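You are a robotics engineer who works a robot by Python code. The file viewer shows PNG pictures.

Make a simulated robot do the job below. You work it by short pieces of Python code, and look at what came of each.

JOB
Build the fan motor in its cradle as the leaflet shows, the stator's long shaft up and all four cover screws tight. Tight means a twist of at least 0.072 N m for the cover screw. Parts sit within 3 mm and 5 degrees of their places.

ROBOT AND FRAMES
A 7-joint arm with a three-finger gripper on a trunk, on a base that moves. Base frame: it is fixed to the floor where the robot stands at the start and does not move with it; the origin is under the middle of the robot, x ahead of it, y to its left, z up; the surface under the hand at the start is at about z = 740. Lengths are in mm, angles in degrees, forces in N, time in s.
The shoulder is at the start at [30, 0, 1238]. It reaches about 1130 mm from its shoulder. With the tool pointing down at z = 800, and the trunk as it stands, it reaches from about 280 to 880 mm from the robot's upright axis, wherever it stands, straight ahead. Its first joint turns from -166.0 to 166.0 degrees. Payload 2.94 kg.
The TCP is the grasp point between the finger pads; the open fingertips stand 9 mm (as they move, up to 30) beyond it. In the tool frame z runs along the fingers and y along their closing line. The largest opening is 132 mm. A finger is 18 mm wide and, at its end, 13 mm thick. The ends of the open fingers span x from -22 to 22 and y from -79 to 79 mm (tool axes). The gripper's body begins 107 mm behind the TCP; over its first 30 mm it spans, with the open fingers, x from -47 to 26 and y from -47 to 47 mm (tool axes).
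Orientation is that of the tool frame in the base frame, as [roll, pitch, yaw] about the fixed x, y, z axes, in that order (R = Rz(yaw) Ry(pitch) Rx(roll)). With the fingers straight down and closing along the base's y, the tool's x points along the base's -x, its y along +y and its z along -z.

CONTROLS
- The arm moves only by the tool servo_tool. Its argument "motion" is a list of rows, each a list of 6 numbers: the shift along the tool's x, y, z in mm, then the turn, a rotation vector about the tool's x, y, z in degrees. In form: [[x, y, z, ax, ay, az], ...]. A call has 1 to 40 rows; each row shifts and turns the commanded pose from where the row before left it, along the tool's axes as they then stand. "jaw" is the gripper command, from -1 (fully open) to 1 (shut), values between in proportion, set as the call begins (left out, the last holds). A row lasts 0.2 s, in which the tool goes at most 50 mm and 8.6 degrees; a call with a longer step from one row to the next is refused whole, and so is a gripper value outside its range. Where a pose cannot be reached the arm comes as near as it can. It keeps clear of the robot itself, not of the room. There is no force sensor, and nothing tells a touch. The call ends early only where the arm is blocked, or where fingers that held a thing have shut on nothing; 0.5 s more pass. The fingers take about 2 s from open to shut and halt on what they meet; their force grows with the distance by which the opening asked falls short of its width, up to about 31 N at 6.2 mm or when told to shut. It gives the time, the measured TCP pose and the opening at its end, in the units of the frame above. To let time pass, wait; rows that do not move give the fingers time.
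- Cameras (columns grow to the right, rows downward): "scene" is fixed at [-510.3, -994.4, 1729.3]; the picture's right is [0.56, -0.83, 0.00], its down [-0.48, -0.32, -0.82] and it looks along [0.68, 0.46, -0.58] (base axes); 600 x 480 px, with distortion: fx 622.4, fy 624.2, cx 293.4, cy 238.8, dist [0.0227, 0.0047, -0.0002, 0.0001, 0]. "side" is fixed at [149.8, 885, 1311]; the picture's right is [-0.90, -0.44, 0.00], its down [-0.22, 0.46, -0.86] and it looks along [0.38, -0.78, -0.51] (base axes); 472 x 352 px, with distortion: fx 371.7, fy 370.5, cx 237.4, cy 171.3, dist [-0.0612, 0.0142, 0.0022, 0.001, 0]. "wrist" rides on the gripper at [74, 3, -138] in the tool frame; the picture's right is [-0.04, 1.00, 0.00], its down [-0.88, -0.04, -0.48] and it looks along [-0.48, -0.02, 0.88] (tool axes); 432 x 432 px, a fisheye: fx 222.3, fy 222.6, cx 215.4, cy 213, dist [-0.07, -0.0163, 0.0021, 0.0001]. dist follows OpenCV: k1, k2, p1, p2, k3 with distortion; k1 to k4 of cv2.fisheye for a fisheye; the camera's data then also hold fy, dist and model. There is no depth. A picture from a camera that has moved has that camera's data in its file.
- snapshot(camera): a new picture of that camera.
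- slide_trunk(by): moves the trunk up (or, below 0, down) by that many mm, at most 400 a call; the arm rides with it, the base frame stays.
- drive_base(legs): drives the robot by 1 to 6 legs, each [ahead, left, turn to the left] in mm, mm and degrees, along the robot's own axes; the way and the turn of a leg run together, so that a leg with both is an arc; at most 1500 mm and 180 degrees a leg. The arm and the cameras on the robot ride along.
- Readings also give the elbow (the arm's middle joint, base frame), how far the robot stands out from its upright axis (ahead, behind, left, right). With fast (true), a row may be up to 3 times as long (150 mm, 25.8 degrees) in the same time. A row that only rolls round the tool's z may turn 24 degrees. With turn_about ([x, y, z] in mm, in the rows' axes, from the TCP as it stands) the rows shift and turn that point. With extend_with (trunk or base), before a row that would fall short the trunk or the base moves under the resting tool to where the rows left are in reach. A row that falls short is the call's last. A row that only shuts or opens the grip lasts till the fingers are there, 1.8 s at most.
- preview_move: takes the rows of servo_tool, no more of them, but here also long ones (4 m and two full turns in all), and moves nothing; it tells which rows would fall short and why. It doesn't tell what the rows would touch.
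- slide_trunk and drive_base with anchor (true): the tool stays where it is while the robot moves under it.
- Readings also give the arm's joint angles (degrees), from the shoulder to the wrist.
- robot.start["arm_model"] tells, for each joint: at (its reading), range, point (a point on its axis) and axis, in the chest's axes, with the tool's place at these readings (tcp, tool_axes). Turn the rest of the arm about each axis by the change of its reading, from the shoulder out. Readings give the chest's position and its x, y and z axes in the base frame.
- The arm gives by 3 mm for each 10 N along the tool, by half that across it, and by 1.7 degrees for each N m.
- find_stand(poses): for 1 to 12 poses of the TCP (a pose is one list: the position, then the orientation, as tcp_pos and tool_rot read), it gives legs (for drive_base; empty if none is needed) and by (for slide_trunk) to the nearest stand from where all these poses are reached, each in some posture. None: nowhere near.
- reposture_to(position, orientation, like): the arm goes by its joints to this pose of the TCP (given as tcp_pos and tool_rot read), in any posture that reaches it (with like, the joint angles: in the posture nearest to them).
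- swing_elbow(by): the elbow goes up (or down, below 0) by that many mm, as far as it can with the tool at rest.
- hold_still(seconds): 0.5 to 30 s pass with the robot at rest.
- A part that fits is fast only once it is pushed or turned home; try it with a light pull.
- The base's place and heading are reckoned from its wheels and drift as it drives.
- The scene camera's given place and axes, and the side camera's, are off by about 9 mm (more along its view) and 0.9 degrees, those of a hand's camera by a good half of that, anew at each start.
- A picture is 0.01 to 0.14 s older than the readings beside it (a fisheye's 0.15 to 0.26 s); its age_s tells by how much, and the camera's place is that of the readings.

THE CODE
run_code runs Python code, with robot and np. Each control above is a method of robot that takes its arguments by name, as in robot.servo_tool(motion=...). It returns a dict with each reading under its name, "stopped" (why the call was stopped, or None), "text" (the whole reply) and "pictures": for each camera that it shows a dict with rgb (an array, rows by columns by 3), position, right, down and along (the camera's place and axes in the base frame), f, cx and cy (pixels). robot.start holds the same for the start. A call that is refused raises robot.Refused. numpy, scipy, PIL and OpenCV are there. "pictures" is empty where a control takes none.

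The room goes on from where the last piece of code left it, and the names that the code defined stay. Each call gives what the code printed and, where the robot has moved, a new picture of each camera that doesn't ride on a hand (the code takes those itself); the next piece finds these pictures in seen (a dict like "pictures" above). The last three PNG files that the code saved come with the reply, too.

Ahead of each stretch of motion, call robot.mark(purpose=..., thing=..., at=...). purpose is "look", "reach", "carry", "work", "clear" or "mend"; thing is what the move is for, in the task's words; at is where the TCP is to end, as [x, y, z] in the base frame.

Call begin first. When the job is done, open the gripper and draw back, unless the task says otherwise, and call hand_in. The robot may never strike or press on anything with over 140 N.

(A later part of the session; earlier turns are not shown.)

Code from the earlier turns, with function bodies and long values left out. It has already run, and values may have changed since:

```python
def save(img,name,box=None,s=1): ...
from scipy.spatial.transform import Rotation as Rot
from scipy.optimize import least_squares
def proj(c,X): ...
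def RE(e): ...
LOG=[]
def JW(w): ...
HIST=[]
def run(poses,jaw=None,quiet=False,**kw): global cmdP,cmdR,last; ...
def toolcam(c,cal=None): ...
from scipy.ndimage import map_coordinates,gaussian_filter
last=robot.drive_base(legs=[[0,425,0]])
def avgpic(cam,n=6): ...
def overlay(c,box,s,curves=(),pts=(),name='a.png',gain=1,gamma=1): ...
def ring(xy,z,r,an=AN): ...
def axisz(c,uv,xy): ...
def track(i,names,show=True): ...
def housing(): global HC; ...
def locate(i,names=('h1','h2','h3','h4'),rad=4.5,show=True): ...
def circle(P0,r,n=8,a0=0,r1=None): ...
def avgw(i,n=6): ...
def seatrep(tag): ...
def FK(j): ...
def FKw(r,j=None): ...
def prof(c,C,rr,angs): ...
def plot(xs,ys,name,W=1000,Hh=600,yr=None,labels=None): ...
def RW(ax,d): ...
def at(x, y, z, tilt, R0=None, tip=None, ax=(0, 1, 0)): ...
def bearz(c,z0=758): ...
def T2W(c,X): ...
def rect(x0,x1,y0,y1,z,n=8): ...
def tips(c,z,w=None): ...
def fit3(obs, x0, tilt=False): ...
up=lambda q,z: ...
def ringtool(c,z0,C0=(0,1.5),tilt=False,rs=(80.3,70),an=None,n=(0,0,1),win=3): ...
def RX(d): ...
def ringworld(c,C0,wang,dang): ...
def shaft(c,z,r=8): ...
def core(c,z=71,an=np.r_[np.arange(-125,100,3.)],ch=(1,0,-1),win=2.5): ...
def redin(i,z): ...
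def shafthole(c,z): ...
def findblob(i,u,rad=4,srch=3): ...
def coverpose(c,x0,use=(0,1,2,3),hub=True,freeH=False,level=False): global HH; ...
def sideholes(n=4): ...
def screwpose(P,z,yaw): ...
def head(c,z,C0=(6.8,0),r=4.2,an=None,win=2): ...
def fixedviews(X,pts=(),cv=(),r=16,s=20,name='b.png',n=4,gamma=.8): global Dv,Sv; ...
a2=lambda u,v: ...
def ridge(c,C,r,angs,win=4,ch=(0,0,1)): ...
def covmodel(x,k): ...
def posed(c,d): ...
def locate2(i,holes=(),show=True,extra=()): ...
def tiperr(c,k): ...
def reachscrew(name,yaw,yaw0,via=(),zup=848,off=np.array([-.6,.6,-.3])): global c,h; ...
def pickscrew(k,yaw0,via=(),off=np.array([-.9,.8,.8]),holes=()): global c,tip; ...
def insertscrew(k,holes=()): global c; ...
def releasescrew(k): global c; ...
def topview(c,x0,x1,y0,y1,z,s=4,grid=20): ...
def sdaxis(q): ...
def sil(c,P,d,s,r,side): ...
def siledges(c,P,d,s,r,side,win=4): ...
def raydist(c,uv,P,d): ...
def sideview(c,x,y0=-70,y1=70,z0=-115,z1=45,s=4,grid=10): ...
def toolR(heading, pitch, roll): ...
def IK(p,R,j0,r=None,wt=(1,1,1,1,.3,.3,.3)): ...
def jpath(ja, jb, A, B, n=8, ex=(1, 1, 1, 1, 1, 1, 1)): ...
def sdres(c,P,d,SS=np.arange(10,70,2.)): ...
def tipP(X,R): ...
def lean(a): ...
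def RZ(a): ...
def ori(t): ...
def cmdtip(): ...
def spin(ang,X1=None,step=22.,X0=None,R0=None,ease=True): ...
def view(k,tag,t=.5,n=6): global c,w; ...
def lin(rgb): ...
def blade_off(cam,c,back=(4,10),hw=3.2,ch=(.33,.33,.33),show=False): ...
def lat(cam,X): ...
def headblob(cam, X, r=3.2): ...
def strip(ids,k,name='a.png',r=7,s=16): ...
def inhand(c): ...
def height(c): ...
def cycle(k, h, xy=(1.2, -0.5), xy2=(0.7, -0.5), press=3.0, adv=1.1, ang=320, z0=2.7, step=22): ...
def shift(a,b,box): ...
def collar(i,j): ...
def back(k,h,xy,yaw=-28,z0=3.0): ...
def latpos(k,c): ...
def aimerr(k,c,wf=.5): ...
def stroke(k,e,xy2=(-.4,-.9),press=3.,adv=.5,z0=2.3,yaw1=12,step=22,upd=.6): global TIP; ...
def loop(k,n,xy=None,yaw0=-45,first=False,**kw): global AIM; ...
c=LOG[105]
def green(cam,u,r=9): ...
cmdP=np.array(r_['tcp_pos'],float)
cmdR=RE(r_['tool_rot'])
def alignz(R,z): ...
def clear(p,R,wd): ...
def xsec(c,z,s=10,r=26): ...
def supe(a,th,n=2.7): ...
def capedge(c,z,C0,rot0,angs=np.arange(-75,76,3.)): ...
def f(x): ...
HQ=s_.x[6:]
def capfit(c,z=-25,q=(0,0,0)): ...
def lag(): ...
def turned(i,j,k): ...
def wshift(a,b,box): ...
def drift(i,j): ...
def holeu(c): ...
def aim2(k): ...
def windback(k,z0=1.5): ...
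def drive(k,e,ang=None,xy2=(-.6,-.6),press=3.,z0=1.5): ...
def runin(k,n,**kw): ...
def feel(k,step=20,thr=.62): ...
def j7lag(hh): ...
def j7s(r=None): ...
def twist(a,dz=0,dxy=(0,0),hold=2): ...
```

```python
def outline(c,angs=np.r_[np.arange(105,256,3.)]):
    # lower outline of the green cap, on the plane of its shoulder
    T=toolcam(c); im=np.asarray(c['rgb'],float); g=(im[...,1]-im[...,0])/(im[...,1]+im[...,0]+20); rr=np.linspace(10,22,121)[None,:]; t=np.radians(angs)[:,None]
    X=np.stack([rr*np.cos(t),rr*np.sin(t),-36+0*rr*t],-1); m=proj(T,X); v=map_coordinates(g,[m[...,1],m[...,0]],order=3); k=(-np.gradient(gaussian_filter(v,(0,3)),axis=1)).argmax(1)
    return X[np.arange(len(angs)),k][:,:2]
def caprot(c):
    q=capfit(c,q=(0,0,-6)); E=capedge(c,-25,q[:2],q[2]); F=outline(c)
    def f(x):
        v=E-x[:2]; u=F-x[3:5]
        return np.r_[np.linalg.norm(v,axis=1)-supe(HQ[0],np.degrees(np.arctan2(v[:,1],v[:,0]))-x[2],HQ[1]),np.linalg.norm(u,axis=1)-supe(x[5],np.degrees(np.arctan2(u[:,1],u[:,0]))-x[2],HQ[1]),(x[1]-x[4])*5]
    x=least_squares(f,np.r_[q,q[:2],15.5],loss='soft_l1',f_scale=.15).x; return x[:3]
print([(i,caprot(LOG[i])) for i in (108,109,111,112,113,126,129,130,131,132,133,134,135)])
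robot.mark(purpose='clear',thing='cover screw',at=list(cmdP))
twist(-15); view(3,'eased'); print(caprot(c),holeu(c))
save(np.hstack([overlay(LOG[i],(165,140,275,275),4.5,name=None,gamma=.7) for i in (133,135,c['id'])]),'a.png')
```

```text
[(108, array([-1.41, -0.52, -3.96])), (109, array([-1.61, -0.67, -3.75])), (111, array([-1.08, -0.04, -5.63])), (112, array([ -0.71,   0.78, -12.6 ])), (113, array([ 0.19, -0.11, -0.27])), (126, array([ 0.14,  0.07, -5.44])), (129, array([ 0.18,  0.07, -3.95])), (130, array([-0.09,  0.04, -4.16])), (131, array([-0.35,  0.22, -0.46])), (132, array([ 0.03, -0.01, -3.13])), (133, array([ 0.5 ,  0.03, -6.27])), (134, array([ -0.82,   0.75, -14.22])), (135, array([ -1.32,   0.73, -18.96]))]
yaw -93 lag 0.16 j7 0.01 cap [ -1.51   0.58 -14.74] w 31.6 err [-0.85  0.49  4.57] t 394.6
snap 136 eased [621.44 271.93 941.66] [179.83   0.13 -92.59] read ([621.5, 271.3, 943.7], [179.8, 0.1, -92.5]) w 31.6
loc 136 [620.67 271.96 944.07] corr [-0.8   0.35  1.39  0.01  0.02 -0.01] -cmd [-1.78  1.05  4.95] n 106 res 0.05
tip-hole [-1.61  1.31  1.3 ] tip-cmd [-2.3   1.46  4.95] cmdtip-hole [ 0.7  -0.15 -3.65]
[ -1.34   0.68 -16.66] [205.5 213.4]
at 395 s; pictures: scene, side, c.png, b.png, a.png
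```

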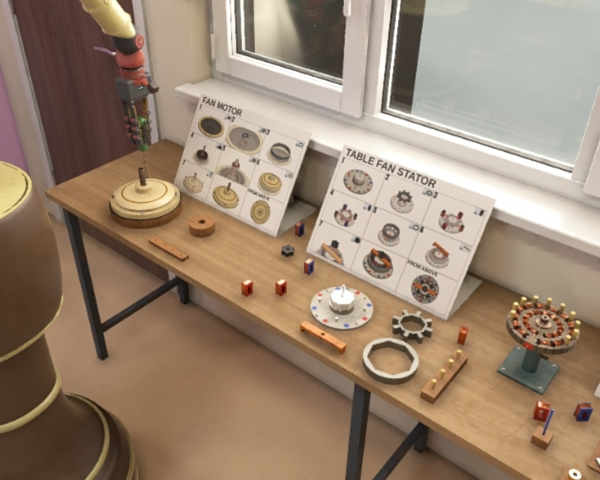

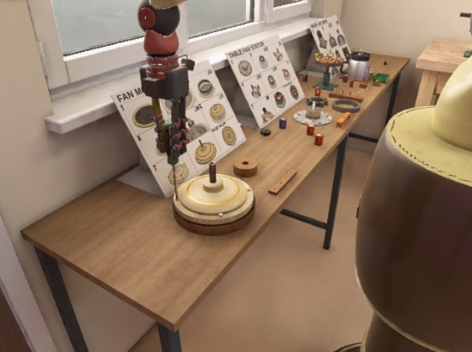

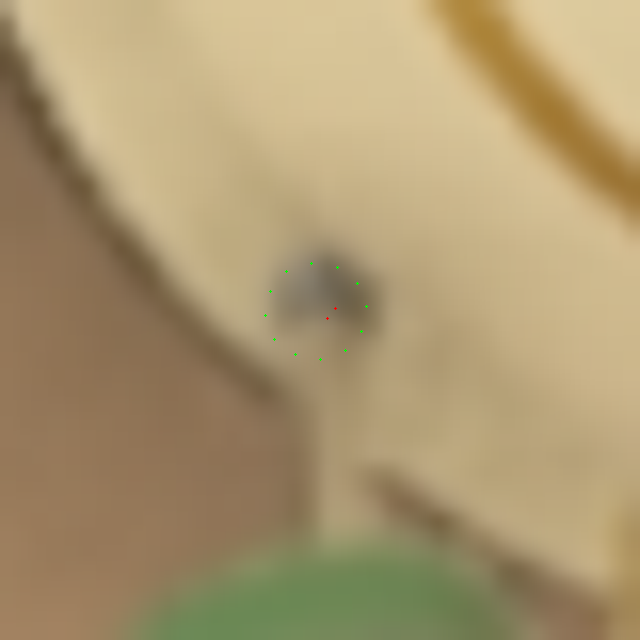

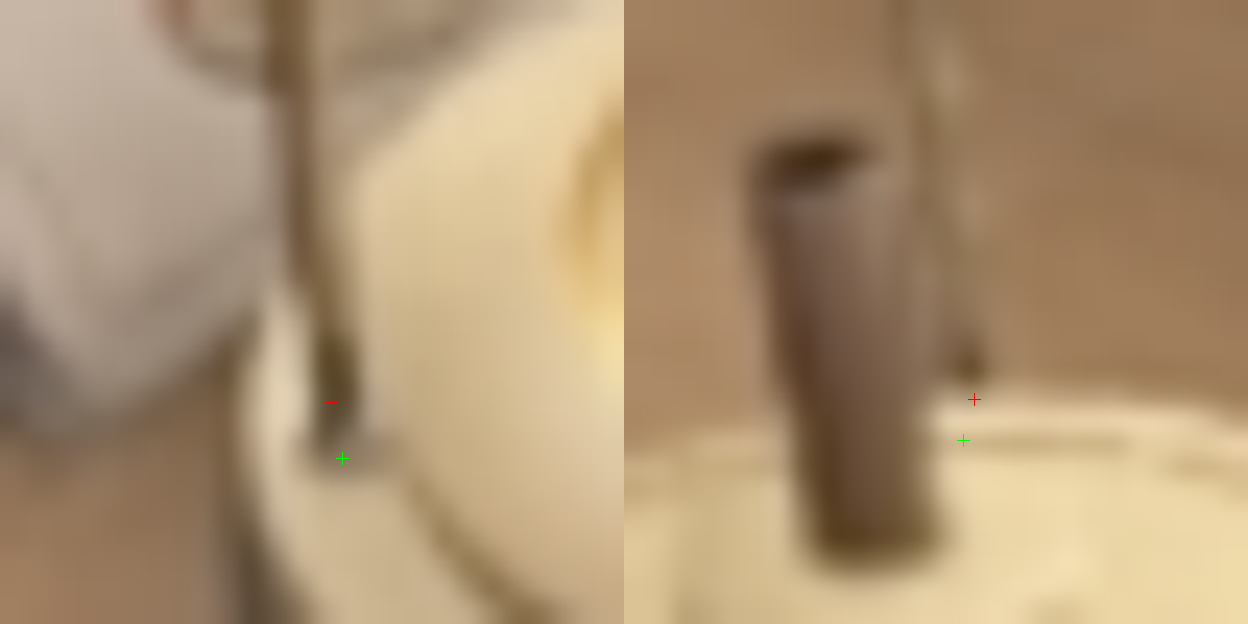

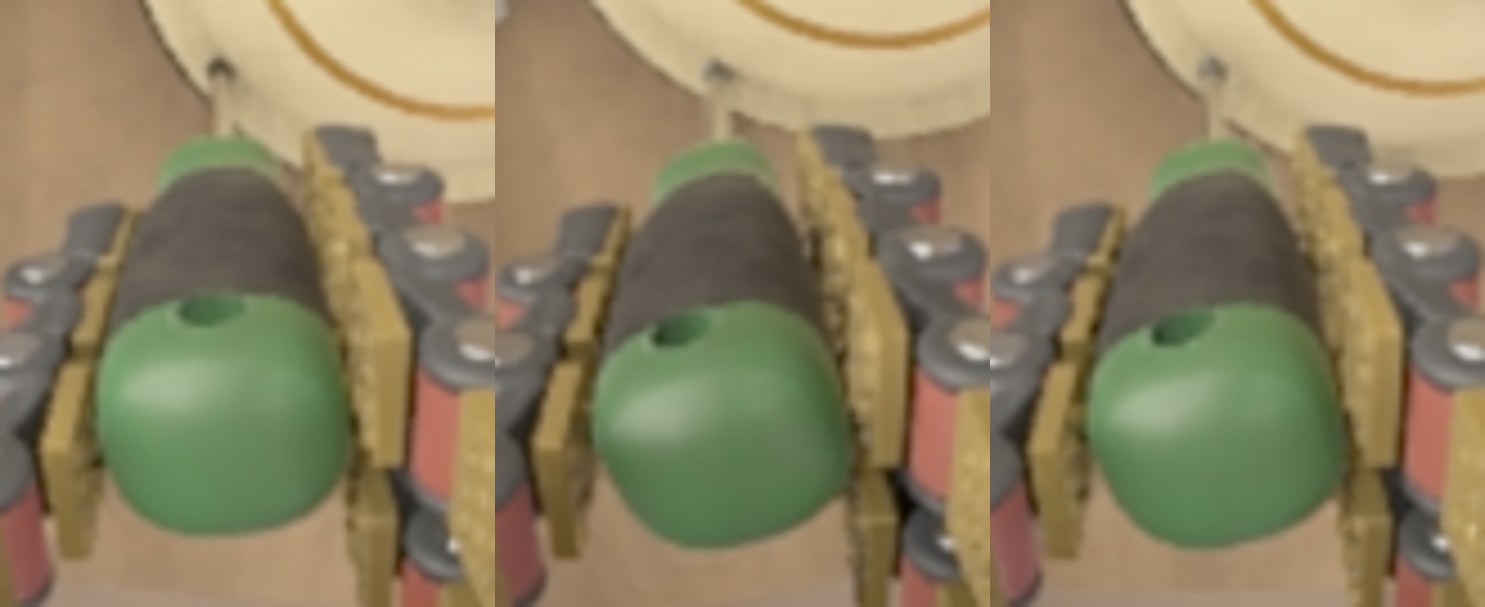

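```python
robot.mark(purpose='work',thing='cover screw',at=list(cmdP))
print(lag()[0])
for a_ in (6,6,6):
    twist(a_,hold=3); c_=avgpic('wrist',3); print('   ',caprot(c_),holeu(c_),(RE(last['tool_rot'])*cmdR.inv()).as_rotvec(degrees=True),last['joint angles'])
view(3,'retightened'); print(lag()[0],caprot(c),holeu(c),height(c))
save(np.hstack([overlay(LOG[i],(165,140,275,275),4.5,name=None,gamma=.7) for i in (135,136,c['id'])]),'a.png')
```

```text
0.5668618910383414
yaw -99 lag 0.62 j7 0.31 cap [ -1.3    0.59 -15.48] w 31.6 err [-0.74  0.09  4.57] t 396.4
    [ -1.24   0.66 -16.91] [205.5 213. ] [-0.   -0.    0.61] [-5.4, 25.8, 32.6, 85.4, 0.1, 36.0, -76.6]
yaw -105 lag 0.78 j7 0.51 cap [ -1.22   0.72 -12.68] w 31.6 err [-1.11  0.29  4.67] t 397.2
    [ -1.06   0.74 -16.48] [205.5 213. ] [-0.   -0.    0.81] [-5.4, 25.7, 32.6, 85.5, 0.0, 35.9, -70.8]
yaw -111 lag 0.73 j7 0.11 cap [ -1.91   0.69 -19.23] w 31.6 err [-0.98  1.3   4.57] t 398.1
    [ -1.89   0.78 -22.72] [203.5 215. ] [-0.15  0.16  0.71] [-5.5, 25.8, 32.6, 85.4, -0.2, 36.1, -64.3]
snap 137 retightened [621.43 272.5  942.71] [ 179.9    -0.14 -110.56] read ([621.8, 271.8, 943.8], [179.9, -0.2, -110.6]) w 31.6
loc 137 [620.74 272.35 944.35] corr [-0.88  0.2   1.1   0.    0.02 -0.01] -cmd [-1.94  1.75  5.23] n 104 res 0.06
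tip-hole [-1.72  1.31  1.58] tip-cmd [-2.41  1.46  5.23] cmdtip-hole [ 0.7  -0.15 -3.65]
0.5328205368111345 [ -1.97   0.62 -21.56] [203.5 215. ] 1.69
at 399 s; pictures: scene, side, c.png, b.png, a.png
```

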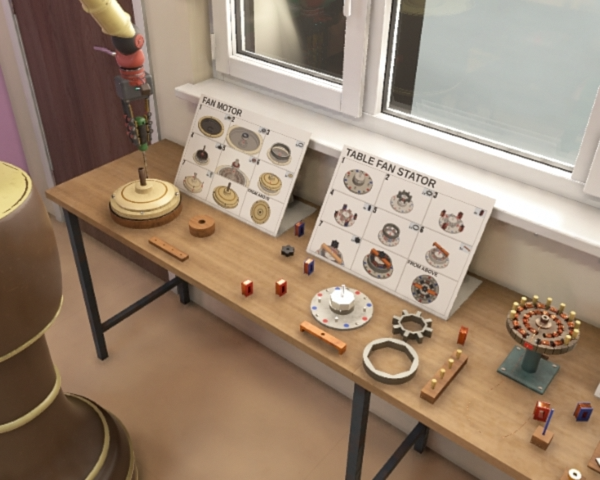

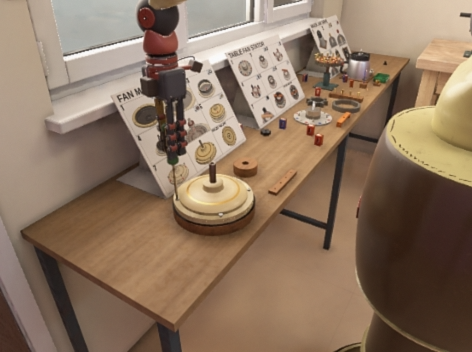

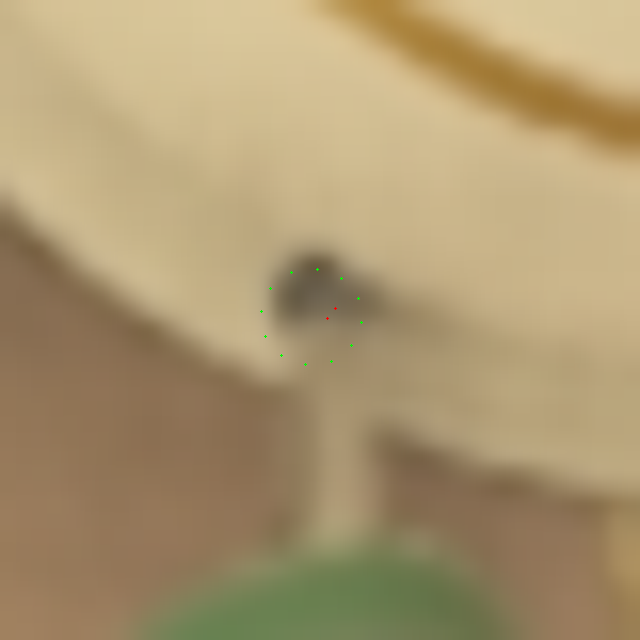

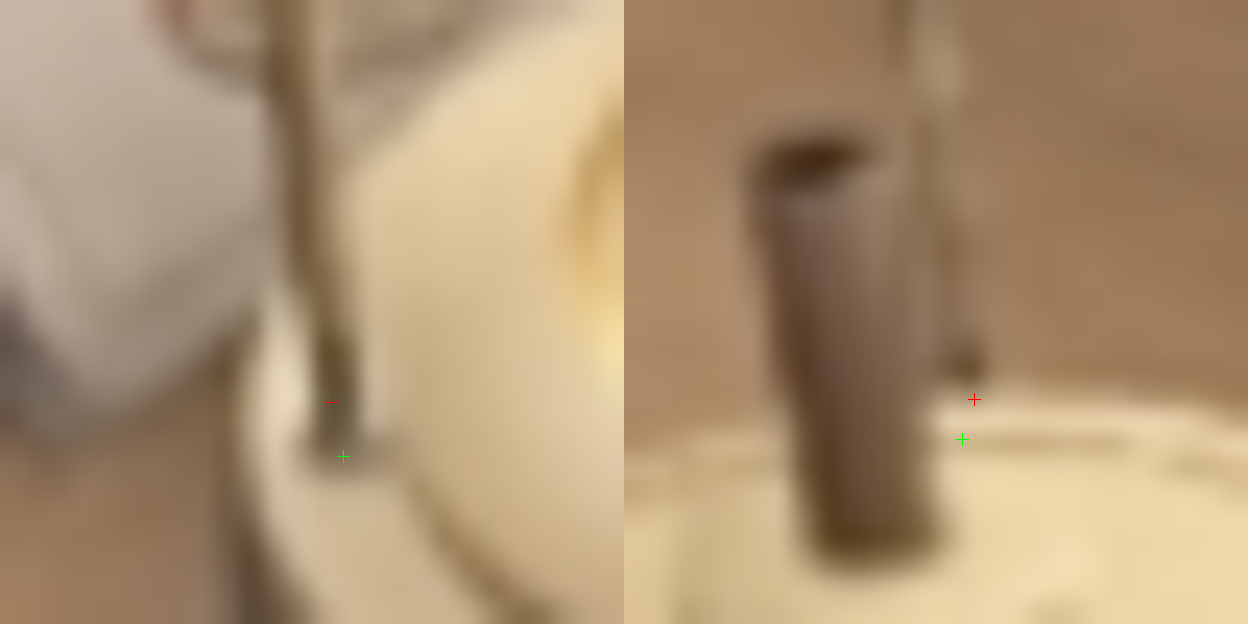

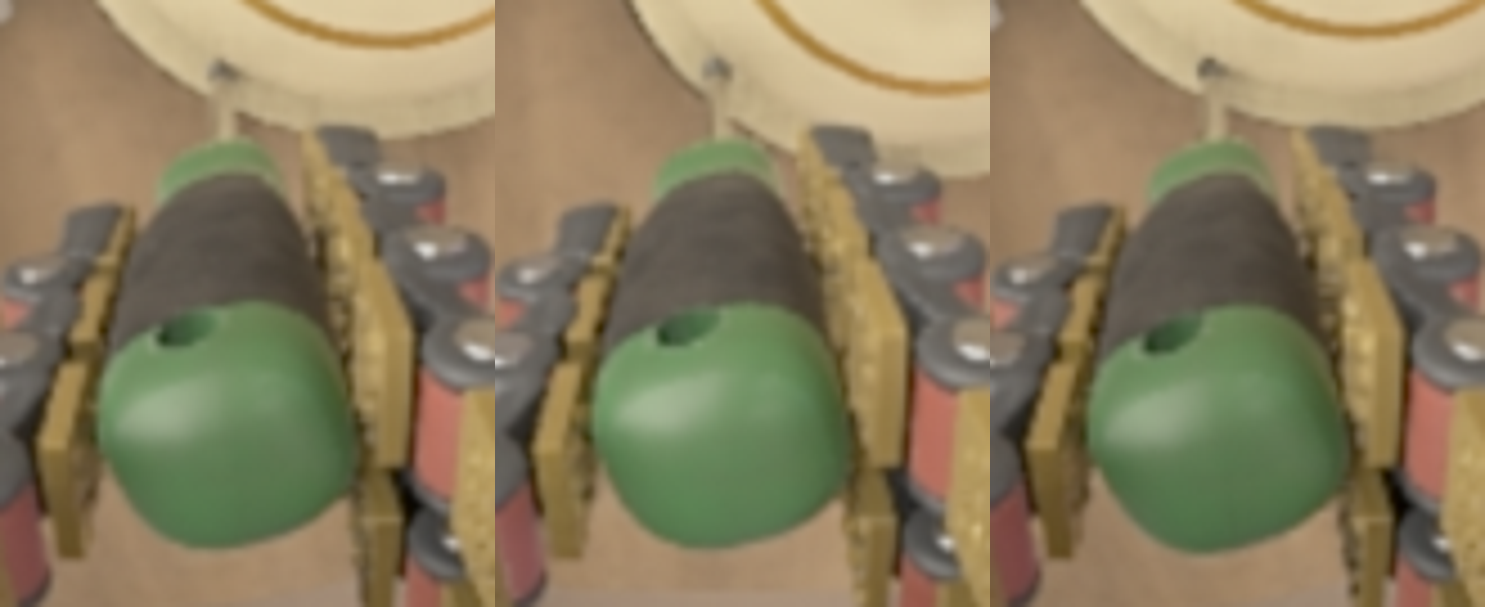

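```python
robot.mark(purpose='work',thing='screwdriver',at=list(cmdP+[0,0,1.5]))
X=cmdtip()+[.3,-.2,1.5]; R_=cmdR
run([(cmdP.copy(),cmdR),tipP(X,R_*RZ(-5)),tipP(X,R_*RZ(-10)),tipP(X,R_*RZ(-15)),tipP(X,R_*RZ(-20)),tipP(X,R_*RZ(-25)),tipP(X,R_*RZ(-30))],jaw=JW(29.5))
view(3,'flats again'); q=caprot(c); print(lag()[0],q,holeu(c),height(c),'sd angle',c['rot'].as_euler('xyz',degrees=True)[2]-q[2])
save(np.hstack([overlay(LOG[i],(165,140,275,275),4.5,name=None,gamma=.7) for i in (133,137,c['id'])]),'a.png')
```

```text
t 400.4 n 7 tcp [621.1, 270.1, 944.5] [-179.8, 0.0, -80.5] err [-1.46 -0.76  3.87] [ 0.03 -0.2   0.61] w 31.6 j [-5.4, 25.4, 32.7, 85.6, 0.0, 35.8, -94.3]  
snap 138 flats again [621.09 272.16 944.93] [-179.82   -0.06  -80.88] read ([620.9, 270.0, 944.5], [-179.7, -0.1, -80.8]) w 31.6
loc 138 [620.78 271.14 945.91] corr [-0.21  0.06  1.2   0.    0.02 -0.  ] -cmd [-1.78  0.28  5.29] n 107 res 0.06
tip-hole [-0.29 -0.17  3.14] tip-cmd [-1.29  0.18  5.29] cmdtip-hole [ 1.   -0.35 -2.15]
0.27049507465644734 [ -1.66   0.52 -21.15] [203.5 215. ] 3.24 sd angle -59.72940377863914
at 401 s; pictures: scene, side, c.png, b.png, a.png
```

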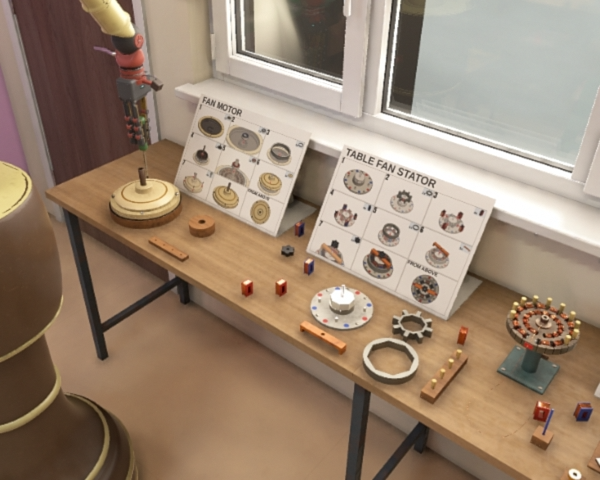

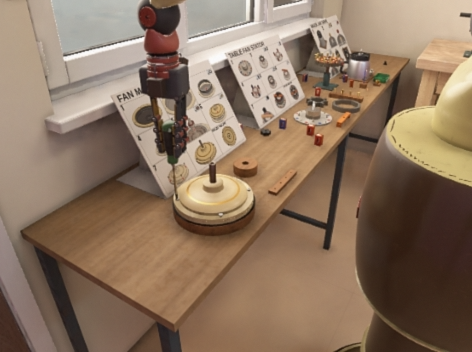

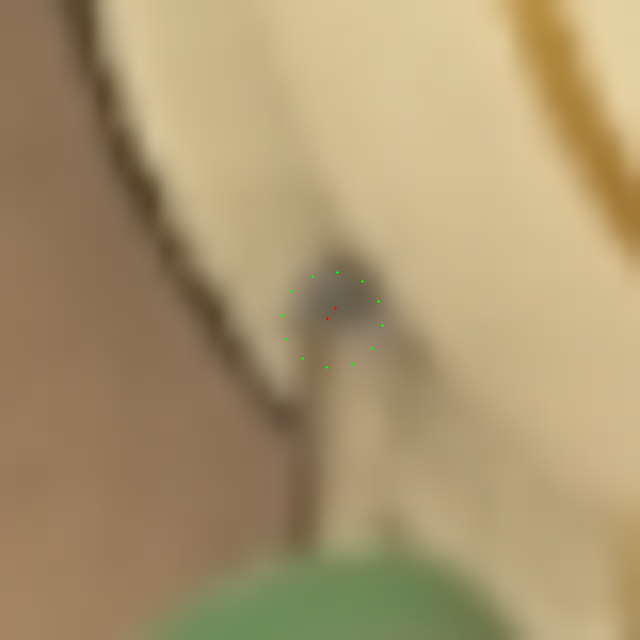

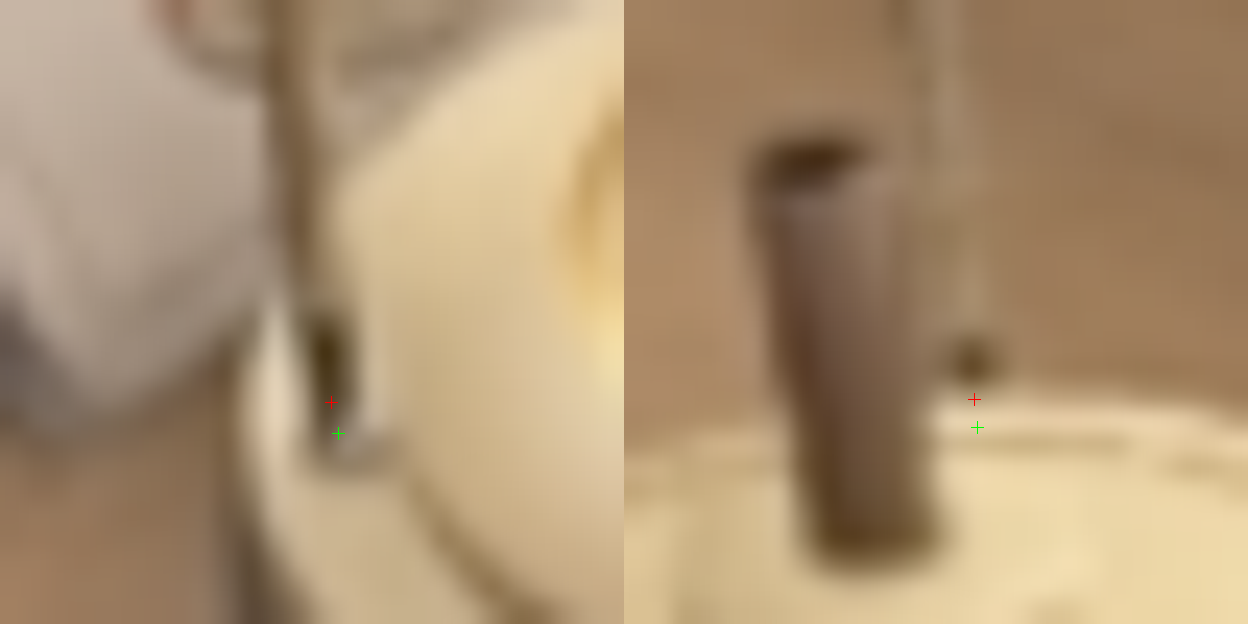

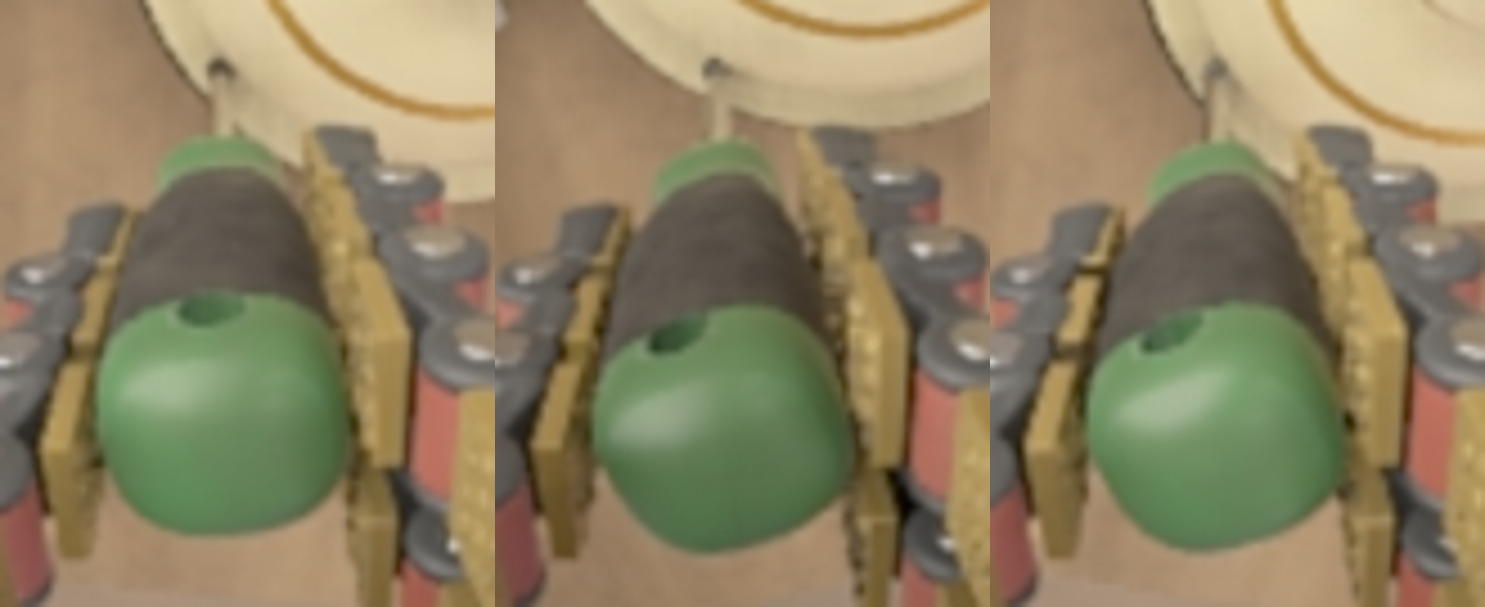

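```python
for i in list(range(86,105))+list(range(109,139)):
    c_=LOG[i]; print(i,'%-12s'%c_['tag'][:12],'%5.0f'%c_['cmdR'].as_euler('xyz',degrees=True)[2],'cmdz %.1f'%c_['cmdP'][2],'loc-cmd',c_['tcp']-c_['cmdP'],'read-cmd',(c_['tcp0']+c_['read'][0])/2-c_['cmdP'],((c_['rot0']*c_['cmdR'].inv()).as_rotvec(degrees=True)+(RE(c_['read'][1])*c_['cmdR'].inv()).as_rotvec(degrees=True))/2,c_['j'][1:4])
print(collar(136,138),collar(133,136)); print(HIST[-1][2]['text']); strip([126,128,130,132,133,135,137,138],3,s=13)
```

```text
86 driver over    152 cmdz 966.0 loc-cmd [-0.8   1.59  2.64] read-cmd [-1.02  1.55  1.81] [ 0.14 -0.04 -0.29] [30.4, -1.9, 130.1]
87 wound back     -28 cmdz 957.9 loc-cmd [-0.18 -0.3   1.43] read-cmd [0.12 0.24 0.92] [-0.02  0.3  -0.02] [28.5, 4.0, 126.6]
88 at head        -28 cmdz 954.4 loc-cmd [-0.82 -0.39  2.29] read-cmd [-0.95  0.66  0.65] [-0.1   0.28  0.01] [28.8, 4.2, 126.6]
89 engaged        -28 cmdz 946.9 loc-cmd [-0.02  0.33  4.66] read-cmd [-0.51  0.67  3.8 ] [0.04 0.3  0.01] [29.4, 4.4, 126.1]
90 turn 110      -138 cmdz 946.9 loc-cmd [0.36 0.73 2.5 ] read-cmd [0.52 0.22 2.46] [-0.25 -0.2  -0.03] [27.4, 7.6, 125.2]
91 turn 320        12 cmdz 945.4 loc-cmd [-0.14  0.75  4.54] read-cmd [-0.89  0.97  3.27] [ 0.24  0.17 -0.01] [25.5, 12.4, 121.4]
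92 wound back 2   -28 cmdz 953.2 loc-cmd [-0.72  0.43  2.71] read-cmd [-0.19  0.74  2.58] [-0.02  0.22 -0.29] [21.3, 18.5, 118.3]
93 engaged 2      -28 cmdz 944.7 loc-cmd [ 0.4  -0.12  5.77] read-cmd [0.81 1.04 5.34] [0.14 0.32 0.26] [22.1, 18.8, 117.7]
94 stroke 2        12 cmdz 943.4 loc-cmd [-2.93  5.4   5.54] read-cmd [-0.27  1.19  4.84] [0.19 0.36 0.16] [19.8, 23.5, 114.6]
95 stroke          12 cmdz 942.2 loc-cmd [2.12 1.07 6.31] read-cmd [1.18 2.51 5.33] [0.23 0.52 0.32] [16.2, 30.0, 110.2]
96 back           -28 cmdz 951.7 loc-cmd [0.87 0.19 1.53] read-cmd [1.55 1.01 0.62] [-0.16  0.29  0.03] [13.8, 32.3, 109.7]
97 stroke          12 cmdz 942.9 loc-cmd [1.92 1.06 4.63] read-cmd [1.84 3.18 4.03] [0.22 0.36 0.39] [13.5, 34.5, 107.6]
98 back           -45 cmdz 951.7 loc-cmd [0.33 0.73 2.08] read-cmd [-0.3   2.49  1.39] [0.11 0.02 0.32] [11.3, 36.0, 107.8]
99 stroke          12 cmdz 941.9 loc-cmd [0.92 0.91 5.22] read-cmd [1.07 1.22 4.36] [0.14 0.32 0.36] [11.9, 37.3, 106.1]
100 back           -28 cmdz 951.2 loc-cmd [ 0.9  -0.22  3.17] read-cmd [0.94 0.19 2.31] [-0.19  0.15  0.03] [10.5, 37.4, 106.5]
101 stroke          12 cmdz 941.4 loc-cmd [1.43 0.78 5.04] read-cmd [1.53 1.02 3.97] [0.09 0.29 0.38] [11.1, 38.6, 105.2]
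102 back           -28 cmdz 950.6 loc-cmd [ 0.52 -0.18  3.26] read-cmd [0.42 0.44 1.95] [-0.14  0.11  0.25] [9.8, 38.7, 105.8]
103 stroke          12 cmdz 940.8 loc-cmd [0.53 0.57 5.22] read-cmd [0.23 0.55 3.58] [-0.    0.22  1.77] [10.7, 39.4, 104.7]
104 back           -28 cmdz 950.2 loc-cmd [0.88 0.05 4.15] read-cmd [0.33 1.09 3.38] [-0.14  0.09  0.34] [9.3, 39.2, 105.6]
109 upright agai    71 cmdz 939.8 loc-cmd [0.71 0.21 4.02] read-cmd [-0.31  0.28  2.11] [0.01 0.12 0.09] [33.1, -0.2, 129.0]
110 screw 1 tigh    61 cmdz 939.8 loc-cmd [-1.88  1.66  3.02] read-cmd [0.43 0.63 2.66] [ 0.25 -0.29  2.15] [32.9, 0.2, 129.0]
111 screw 1 tigh    61 cmdz 939.8 loc-cmd [0.51 0.58 3.74] read-cmd [0.29 0.43 2.62] [ 0.25 -0.3   0.7 ] [32.8, 0.2, 129.1]
112 screw 1 chec    55 cmdz 939.8 loc-cmd [ 0.75 -0.23  3.32] read-cmd [0.6  0.38 2.57] [ 0.23 -0.19  1.19] [32.7, 0.4, 129.0]
113 over 3         -16 cmdz 955.8 loc-cmd [0.65 0.33 1.26] read-cmd [ 0.41 -0.4   0.85] [-0.03  0.04 -0.31] [39.5, 3.1, 104.1]
114 engaged        -16 cmdz 944.8 loc-cmd [0.48 0.92 4.05] read-cmd [0.13 0.35 3.26] [ 0.11  0.14 -0.29] [40.2, 3.4, 103.6]
115 stroke          24 cmdz 942.8 loc-cmd [1.09 0.82 2.91] read-cmd [0.69 0.62 3.05] [ 0.01 -0.07 -0.16] [37.6, 8.7, 100.7]
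116 back           -16 cmdz 951.5 loc-cmd [-0.12  0.89  1.01] read-cmd [0.78 0.32 0.07] [ 0.02 -0.2  -0.13] [33.8, 14.6, 97.6]
117 stroke          24 cmdz 941.9 loc-cmd [0.89 0.71 3.79] read-cmd [0.08 0.4  3.99] [0.01 0.21 0.06] [32.3, 19.3, 94.2]
118 back           -16 cmdz 950.9 loc-cmd [-0.55  0.69  2.26] read-cmd [-0.6   0.66  1.53] [-0.19  0.1  -0.1 ] [29.7, 22.8, 92.2]
119 stroke          24 cmdz 941.4 loc-cmd [0.57 0.29 3.61] read-cmd [0.27 0.47 3.59] [0.2  0.02 0.08] [29.0, 25.7, 90.3]
120 back           -16 cmdz 950.4 loc-cmd [0.12 0.57 1.64] read-cmd [ 0.3  -0.22  0.5 ] [-0.09 -0.04 -0.12] [27.4, 27.6, 89.0]
121 stroke          24 cmdz 940.8 loc-cmd [-0.16  0.79  4.58] read-cmd [-0.48 -0.13  4.84] [ 0.12 -0.22  0.02] [26.8, 29.7, 88.1]
122 back           -16 cmdz 949.8 loc-cmd [0.78 1.07 2.57] read-cmd [0.93 1.32 1.38] [0.02 0.04 0.05] [25.9, 30.5, 87.0]
123 stroke          24 cmdz 940.3 loc-cmd [-0.1   0.26  3.24] read-cmd [-0.96  0.28  3.34] [ 0.18 -0.06  0.18] [25.7, 32.0, 86.4]
124 back           -16 cmdz 949.3 loc-cmd [0.   0.54 3.22] read-cmd [-0.27  0.48  2.41] [-0.02  0.13  0.11] [24.8, 32.5, 85.9]
125 stroke         104 cmdz 939.9 loc-cmd [-0.32  1.67  4.53] read-cmd [-0.66 -0.14  4.47] [ 0.01 -0.02  0.24] [25.2, 33.2, 85.4]
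126 stroke 6        24 cmdz 939.7 loc-cmd [ 0.03 -0.05  3.27] read-cmd [ 0.42 -0.27  3.28] [0.09 0.02 0.34] [25.0, 33.4, 85.4]
127 back           -16 cmdz 948.7 loc-cmd [-0.13  0.81  4.37] read-cmd [-0.62  1.23  3.73] [-0.18 -0.12  0.19] [24.9, 32.2, 86.2]
128 stroke         -46 cmdz 939.6 loc-cmd [0.21 0.64 5.84] read-cmd [-0.4   0.24  5.23] [0.13 0.26 0.28] [25.7, 32.4, 85.6]
129 stroke 7        65 cmdz 939.1 loc-cmd [-0.4   1.15  3.91] read-cmd [-0.58  0.17  4.02] [-0.12 -0.15  0.63] [25.1, 33.2, 85.7]
130 stroke 7b       24 cmdz 939.0 loc-cmd [-1.1   0.    3.85] read-cmd [-0.93 -0.3   3.89] [-0.07  0.07  0.23] [25.0, 33.3, 85.7]
131 back           -16 cmdz 948.3 loc-cmd [-0.85  0.18  5.23] read-cmd [-1.19 -0.34  4.99] [-0.19 -0.02  0.28] [24.1, 33.3, 85.7]
132 stroke         -56 cmdz 939.2 loc-cmd [-1.56  0.56  5.05] read-cmd [-1.82  0.67  3.95] [0.4  0.04 0.61] [25.0, 33.7, 85.1]
133 stroke 8       -87 cmdz 939.1 loc-cmd [-1.97  1.38  5.1 ] read-cmd [-2.3   0.71  4.23] [-0.21 -0.04  0.66] [24.9, 33.8, 85.2]
134 screw 3 chec  -103 cmdz 939.1 loc-cmd [-1.94  0.56  5.33] read-cmd [-1.92  0.11  3.81] [ 0.11 -0.05  0.28] [25.5, 32.7, 85.8]
135 screw 3 chec  -108 cmdz 939.1 loc-cmd [-1.64  0.47  4.94] read-cmd [-1.96  0.32  4.02] [0.04 0.25 0.25] [25.8, 32.5, 85.4]
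136 eased          -93 cmdz 939.1 loc-cmd [-1.78  1.05  4.95] read-cmd [-0.98  0.71  3.56] [0.13 0.18 0.57] [25.7, 32.6, 85.5]
137 retightened   -111 cmdz 939.1 loc-cmd [-1.94  1.75  5.23] read-cmd [-1.06  1.55  4.13] [-0.12  0.16  0.53] [25.8, 32.6, 85.3]
138 flats again    -81 cmdz 940.6 loc-cmd [-1.78  0.28  5.29] read-cmd [-1.57  0.22  4.09] [-0.04 -0.25  0.27] [25.4, 32.7, 85.7]
(array([-0.06, -0.27,  1.87]), [array([0. , 0.1]), array([ 0. , -0.1])]) (array([0.35, 0.27, 0.14]), [array([-0., -0.]), array([-0.,  0.])])
t: 400.4
tcp_pos: [621.1, 270.1, 944.5]
tool_rot: [-179.8, 0.0, -80.5]
gripper_width: 31.6
joint angles: [-5.4, 25.4, 32.7, 85.6, 0.0, 35.8, -94.3]
elbow: [336.3, 247.0, 1525.7]
joints allow a turn about the tool's z of: [260.0, -70.0]
trunk travel left (down, up): [-305.0, 235.0]
robot x, y, heading: [1.7, 219.1, -0.5]
stands out: [676.0, 270.0, 275.0, 270.0]
chest position: [8.1, 219.7, 1239.8]
chest axes: [[1.0, -0.0066, -0.0055], [0.0066, 1.0, -0.0014], [0.0055, 0.0014, 1.0]]
at 401 s; pictures: a.png
```

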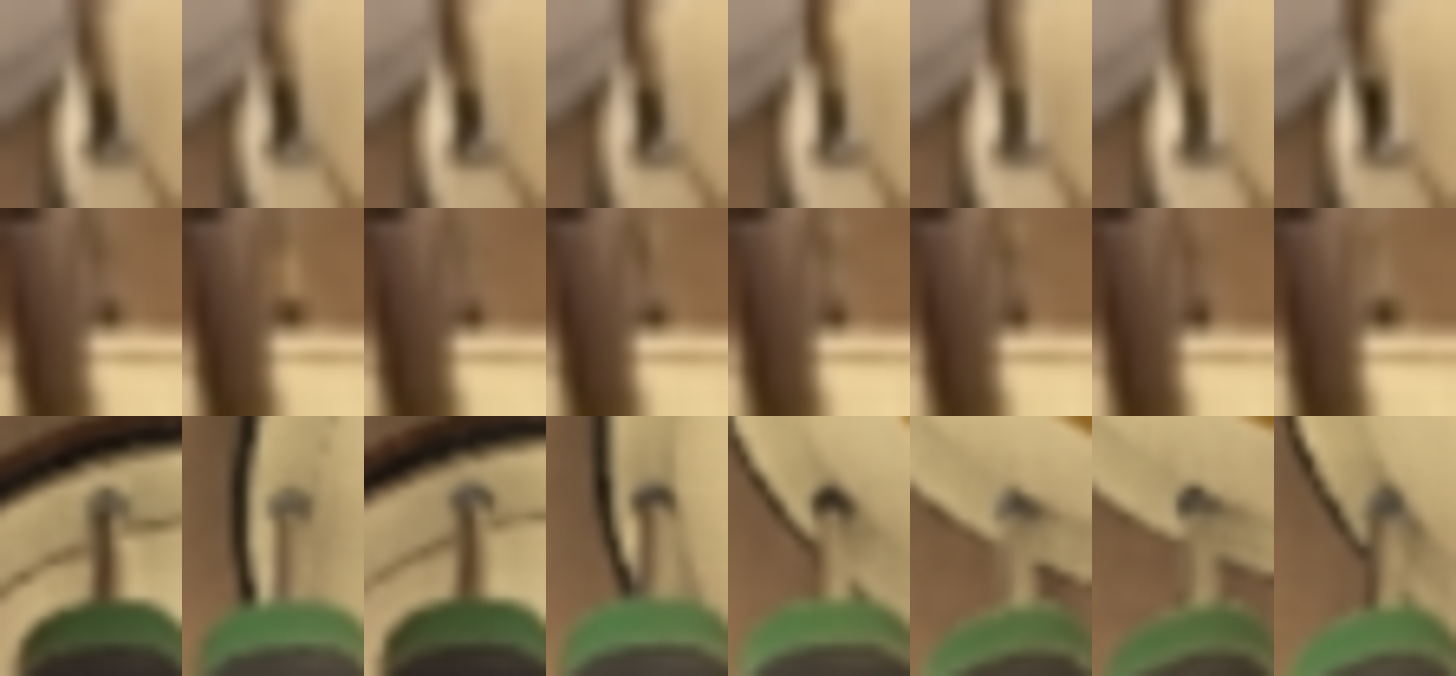

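```python
def rows_round(poses):
    p,R=cmdP.copy(),cmdR; rows=[]
    for q,Q in poses:
        a=np.round(R.inv().apply(np.array(q,float)-p),1); b_=np.round((R.inv()*Q).as_rotvec(degrees=True),2)
        rows.append([float(v) for v in np.r_[a,b_]]); p=p+R.apply(a); R=R*Rot.from_rotvec(b_,degrees=True)
    return rows,p,R
def run(poses,jaw=None,quiet=False,**kw):
    global last,cmdP,cmdR
    rows,p,R=rows_round(poses)
    if jaw is not None: kw['jaw']=jaw
    last=robot.servo_tool(motion=rows,**kw); cmdP,cmdR=p,R
    e=np.array(last['tcp_pos'])-cmdP; er=(RE(last['tool_rot'])*cmdR.inv()).as_rotvec(degrees=True)
    HIST.append((cmdP.copy(),cmdR,{k:v for k,v in last.items() if k!='pictures'}))
    if not quiet or last['stopped']: print('t',last['t'],'n',len(rows),'tcp',last['tcp_pos'],last['tool_rot'],'err',e,er,'w',last['gripper_width'],'j',last['joint angles'],'STOP' if last['stopped'] else '',last['stopped'] or '')
    return last
cmdP=cmdP+[-1.8,-.2,3.95]; cmdR=RZ(.55)*cmdR
X=cmdtip(); R_=cmdR
robot.mark(purpose='work',thing='screwdriver',at=list(cmdP+[0,0,-3]))
run([tipP(X+[0,0,-.5],R_*RZ(8)),tipP(X+[0,0,-1.5],R_*RZ(16)),tipP(X+[0,0,-2.5],R_*RZ(24)),tipP(X+[0,0,-3.2],R_*RZ(26))])
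view(3,'reseated'); q=caprot(c); print(lag()[0],q,holeu(c),height(c),'sd angle',c['rot'].as_euler('xyz',degrees=True)[2]-q[2],collar(137,c['id']))
if height(c)<2.1:
    X=cmdtip(); R_=cmdR
    run([tipP(X,R_*RZ(-a_)) for a_ in (6,12,18,24)])
    view(3,'rolled back'); q=caprot(c); print(lag()[0],q,holeu(c),height(c),'sd angle',c['rot'].as_euler('xyz',degrees=True)[2]-q[2],collar(133,c['id']))
save(np.hstack([overlay(LOG[i],(165,140,275,275),4.5,name=None,gamma=.7) for i in (138,139,c['id'])]),'a.png')
```

```text
t 402.0 n 4 tcp [623.9, 271.6, 943.9] [179.9, -0.1, -106.5] err [2.75 1.34 2.52] [-0.07  0.12  0.06] w 31.6 j [-5.3, 25.9, 32.6, 85.1, 0.0, 36.2, -68.6]  
snap 139 reseated [621.47 272.12 942.85] [ 179.81   -0.03 -106.62] read ([623.9, 271.5, 943.9], [179.9, 0.0, -106.5]) w 31.6
loc 139 [622.07 271.31 943.99] corr [-0.62 -0.5   0.61 -0.01  0.02  0.  ] -cmd [0.92 1.05 2.61] n 103 res 0.06
tip-hole [-0.45  0.52  1.22] tip-cmd [0.33 1.09 2.62] cmdtip-hole [-0.78 -0.58 -1.4 ]
0.003056777745474734 [ -1.83   0.35 -21.71] [203. 215.] 1.31 sd angle -84.91041984309864 (array([ 0.84, -0.84, -0.32]), [array([-0., -0.]), array([-0.,  0.])])
t 403.7 n 4 tcp [620.7, 272.4, 943.0] [-179.8, 0.1, -82.7] err [-0.1   1.79  1.62] [ 0.12 -0.19 -0.14] w 30.7 j [-5.3, 25.5, 32.9, 85.5, 0.3, 35.6, -92.6]  
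snap 140 rolled back [620.54 270.91 942.11] [-179.99    0.01  -82.74] read ([620.9, 272.5, 943.0], [-179.9, 0.0, -82.7]) w 30.7
loc 140 [620.53 271.93 943.47] corr [-0.19  0.23  0.91  0.01  0.01 -0.  ] -cmd [-0.27  1.32  2.09] n 107 res 0.06
tip-hole [-1.08  0.79  0.69] tip-cmd [-0.3   1.38  2.09] cmdtip-hole [-0.79 -0.59 -1.4 ]
-0.16072269683237964 [-0.46 -0.13 -5.79] [210.  210.6] 0.8 sd angle -76.95371834330297 (array([ 0.81, -0.65,  0.14]), [array([-0., -0.]), array([-0.,  0.])])
at 404 s; pictures: scene, side, c.png, b.png, a.png
```

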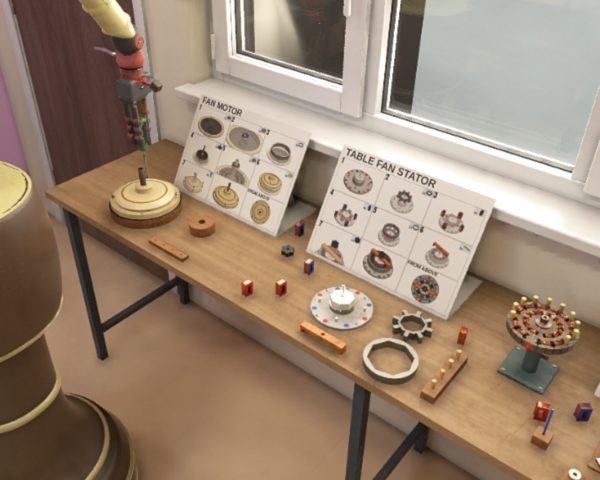

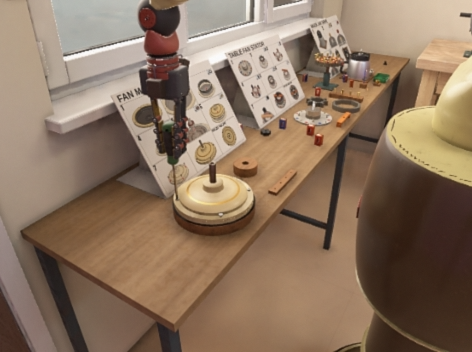

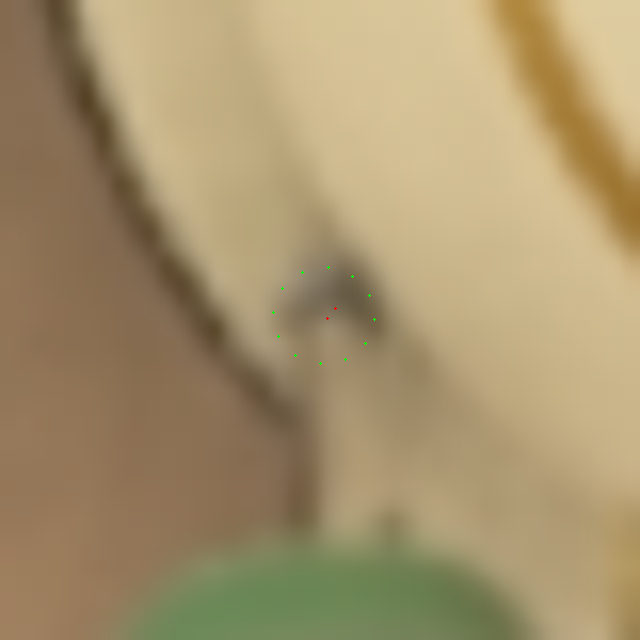

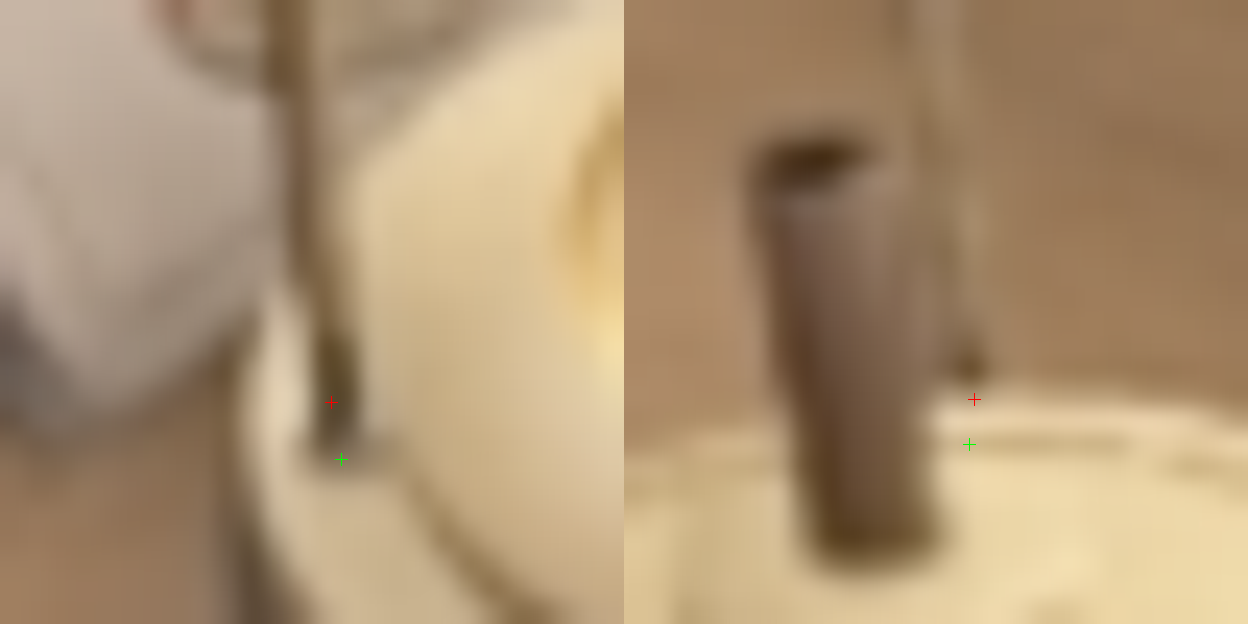

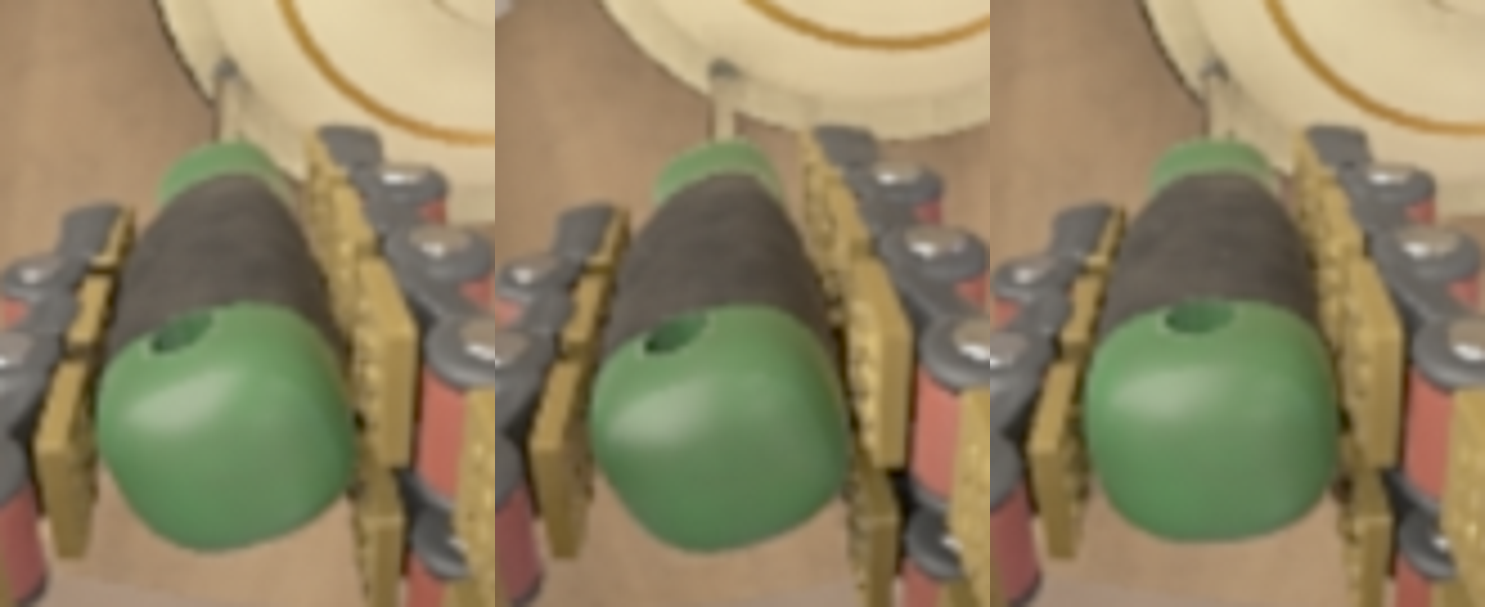

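```python
robot.mark(purpose='work',thing='cover screw',at=list(cmdP+[0,0,-2]))
X=cmdtip(); R_=cmdR; X2=X+[.3,-.3,-2]
run([(cmdP.copy(),cmdR),tipP(X2,R_*RZ(5)),tipP(X2,R_*RZ(11)),tipP(X2,R_*RZ(15)),tipP(X2,R_*RZ(19)),tipP(X2,R_*RZ(19))],jaw=1); print(lag())
view(3,'final twist 3'); q=caprot(c); print(lag()[0],j7s(),q,holeu(c),height(c),'sd angle',c['rot'].as_euler('xyz',degrees=True)[2]-q[2])
save(np.hstack([overlay(LOG[i],(165,140,275,275),4.5,name=None,gamma=.7) for i in (134,140,c['id'])]),'a.png')
```

```text
t 406.0 n 6 tcp [622.0, 271.5, 943.7] [179.9, -0.3, -100.2] err [0.65 1.45 4.32] [-0.28  0.15  1.36] w 31.1 j [-5.5, 26.0, 32.7, 85.0, -0.4, 36.3, -74.4]  
(np.float64(1.3038440454984872), array([-0.28,  0.15, -6.1 ]))
snap 141 final twist 3 [619.98 271.14 941.49] [ 179.84   -0.39 -100.58] read ([621.9, 271.6, 943.7], [179.9, -0.3, -100.5]) w 31.1
loc 141 [621.45 271.39 943.39] corr [ 0.52  0.02  0.79 -0.   -0.01  0.  ] -cmd [0.1  1.34 4.01] n 105 res 0.06
tip-hole [-1.04 -0.54  0.63] tip-cmd [-0.51  0.33  4.03] cmdtip-hole [-0.53 -0.88 -3.4 ]
1.0219904614606026 0.36111111111108585 [ -0.59   0.28 -11.24] [207.  211.4] 0.74 sd angle -89.33838834129124
at 407 s; pictures: scene, side, c.png, b.png, a.png
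```

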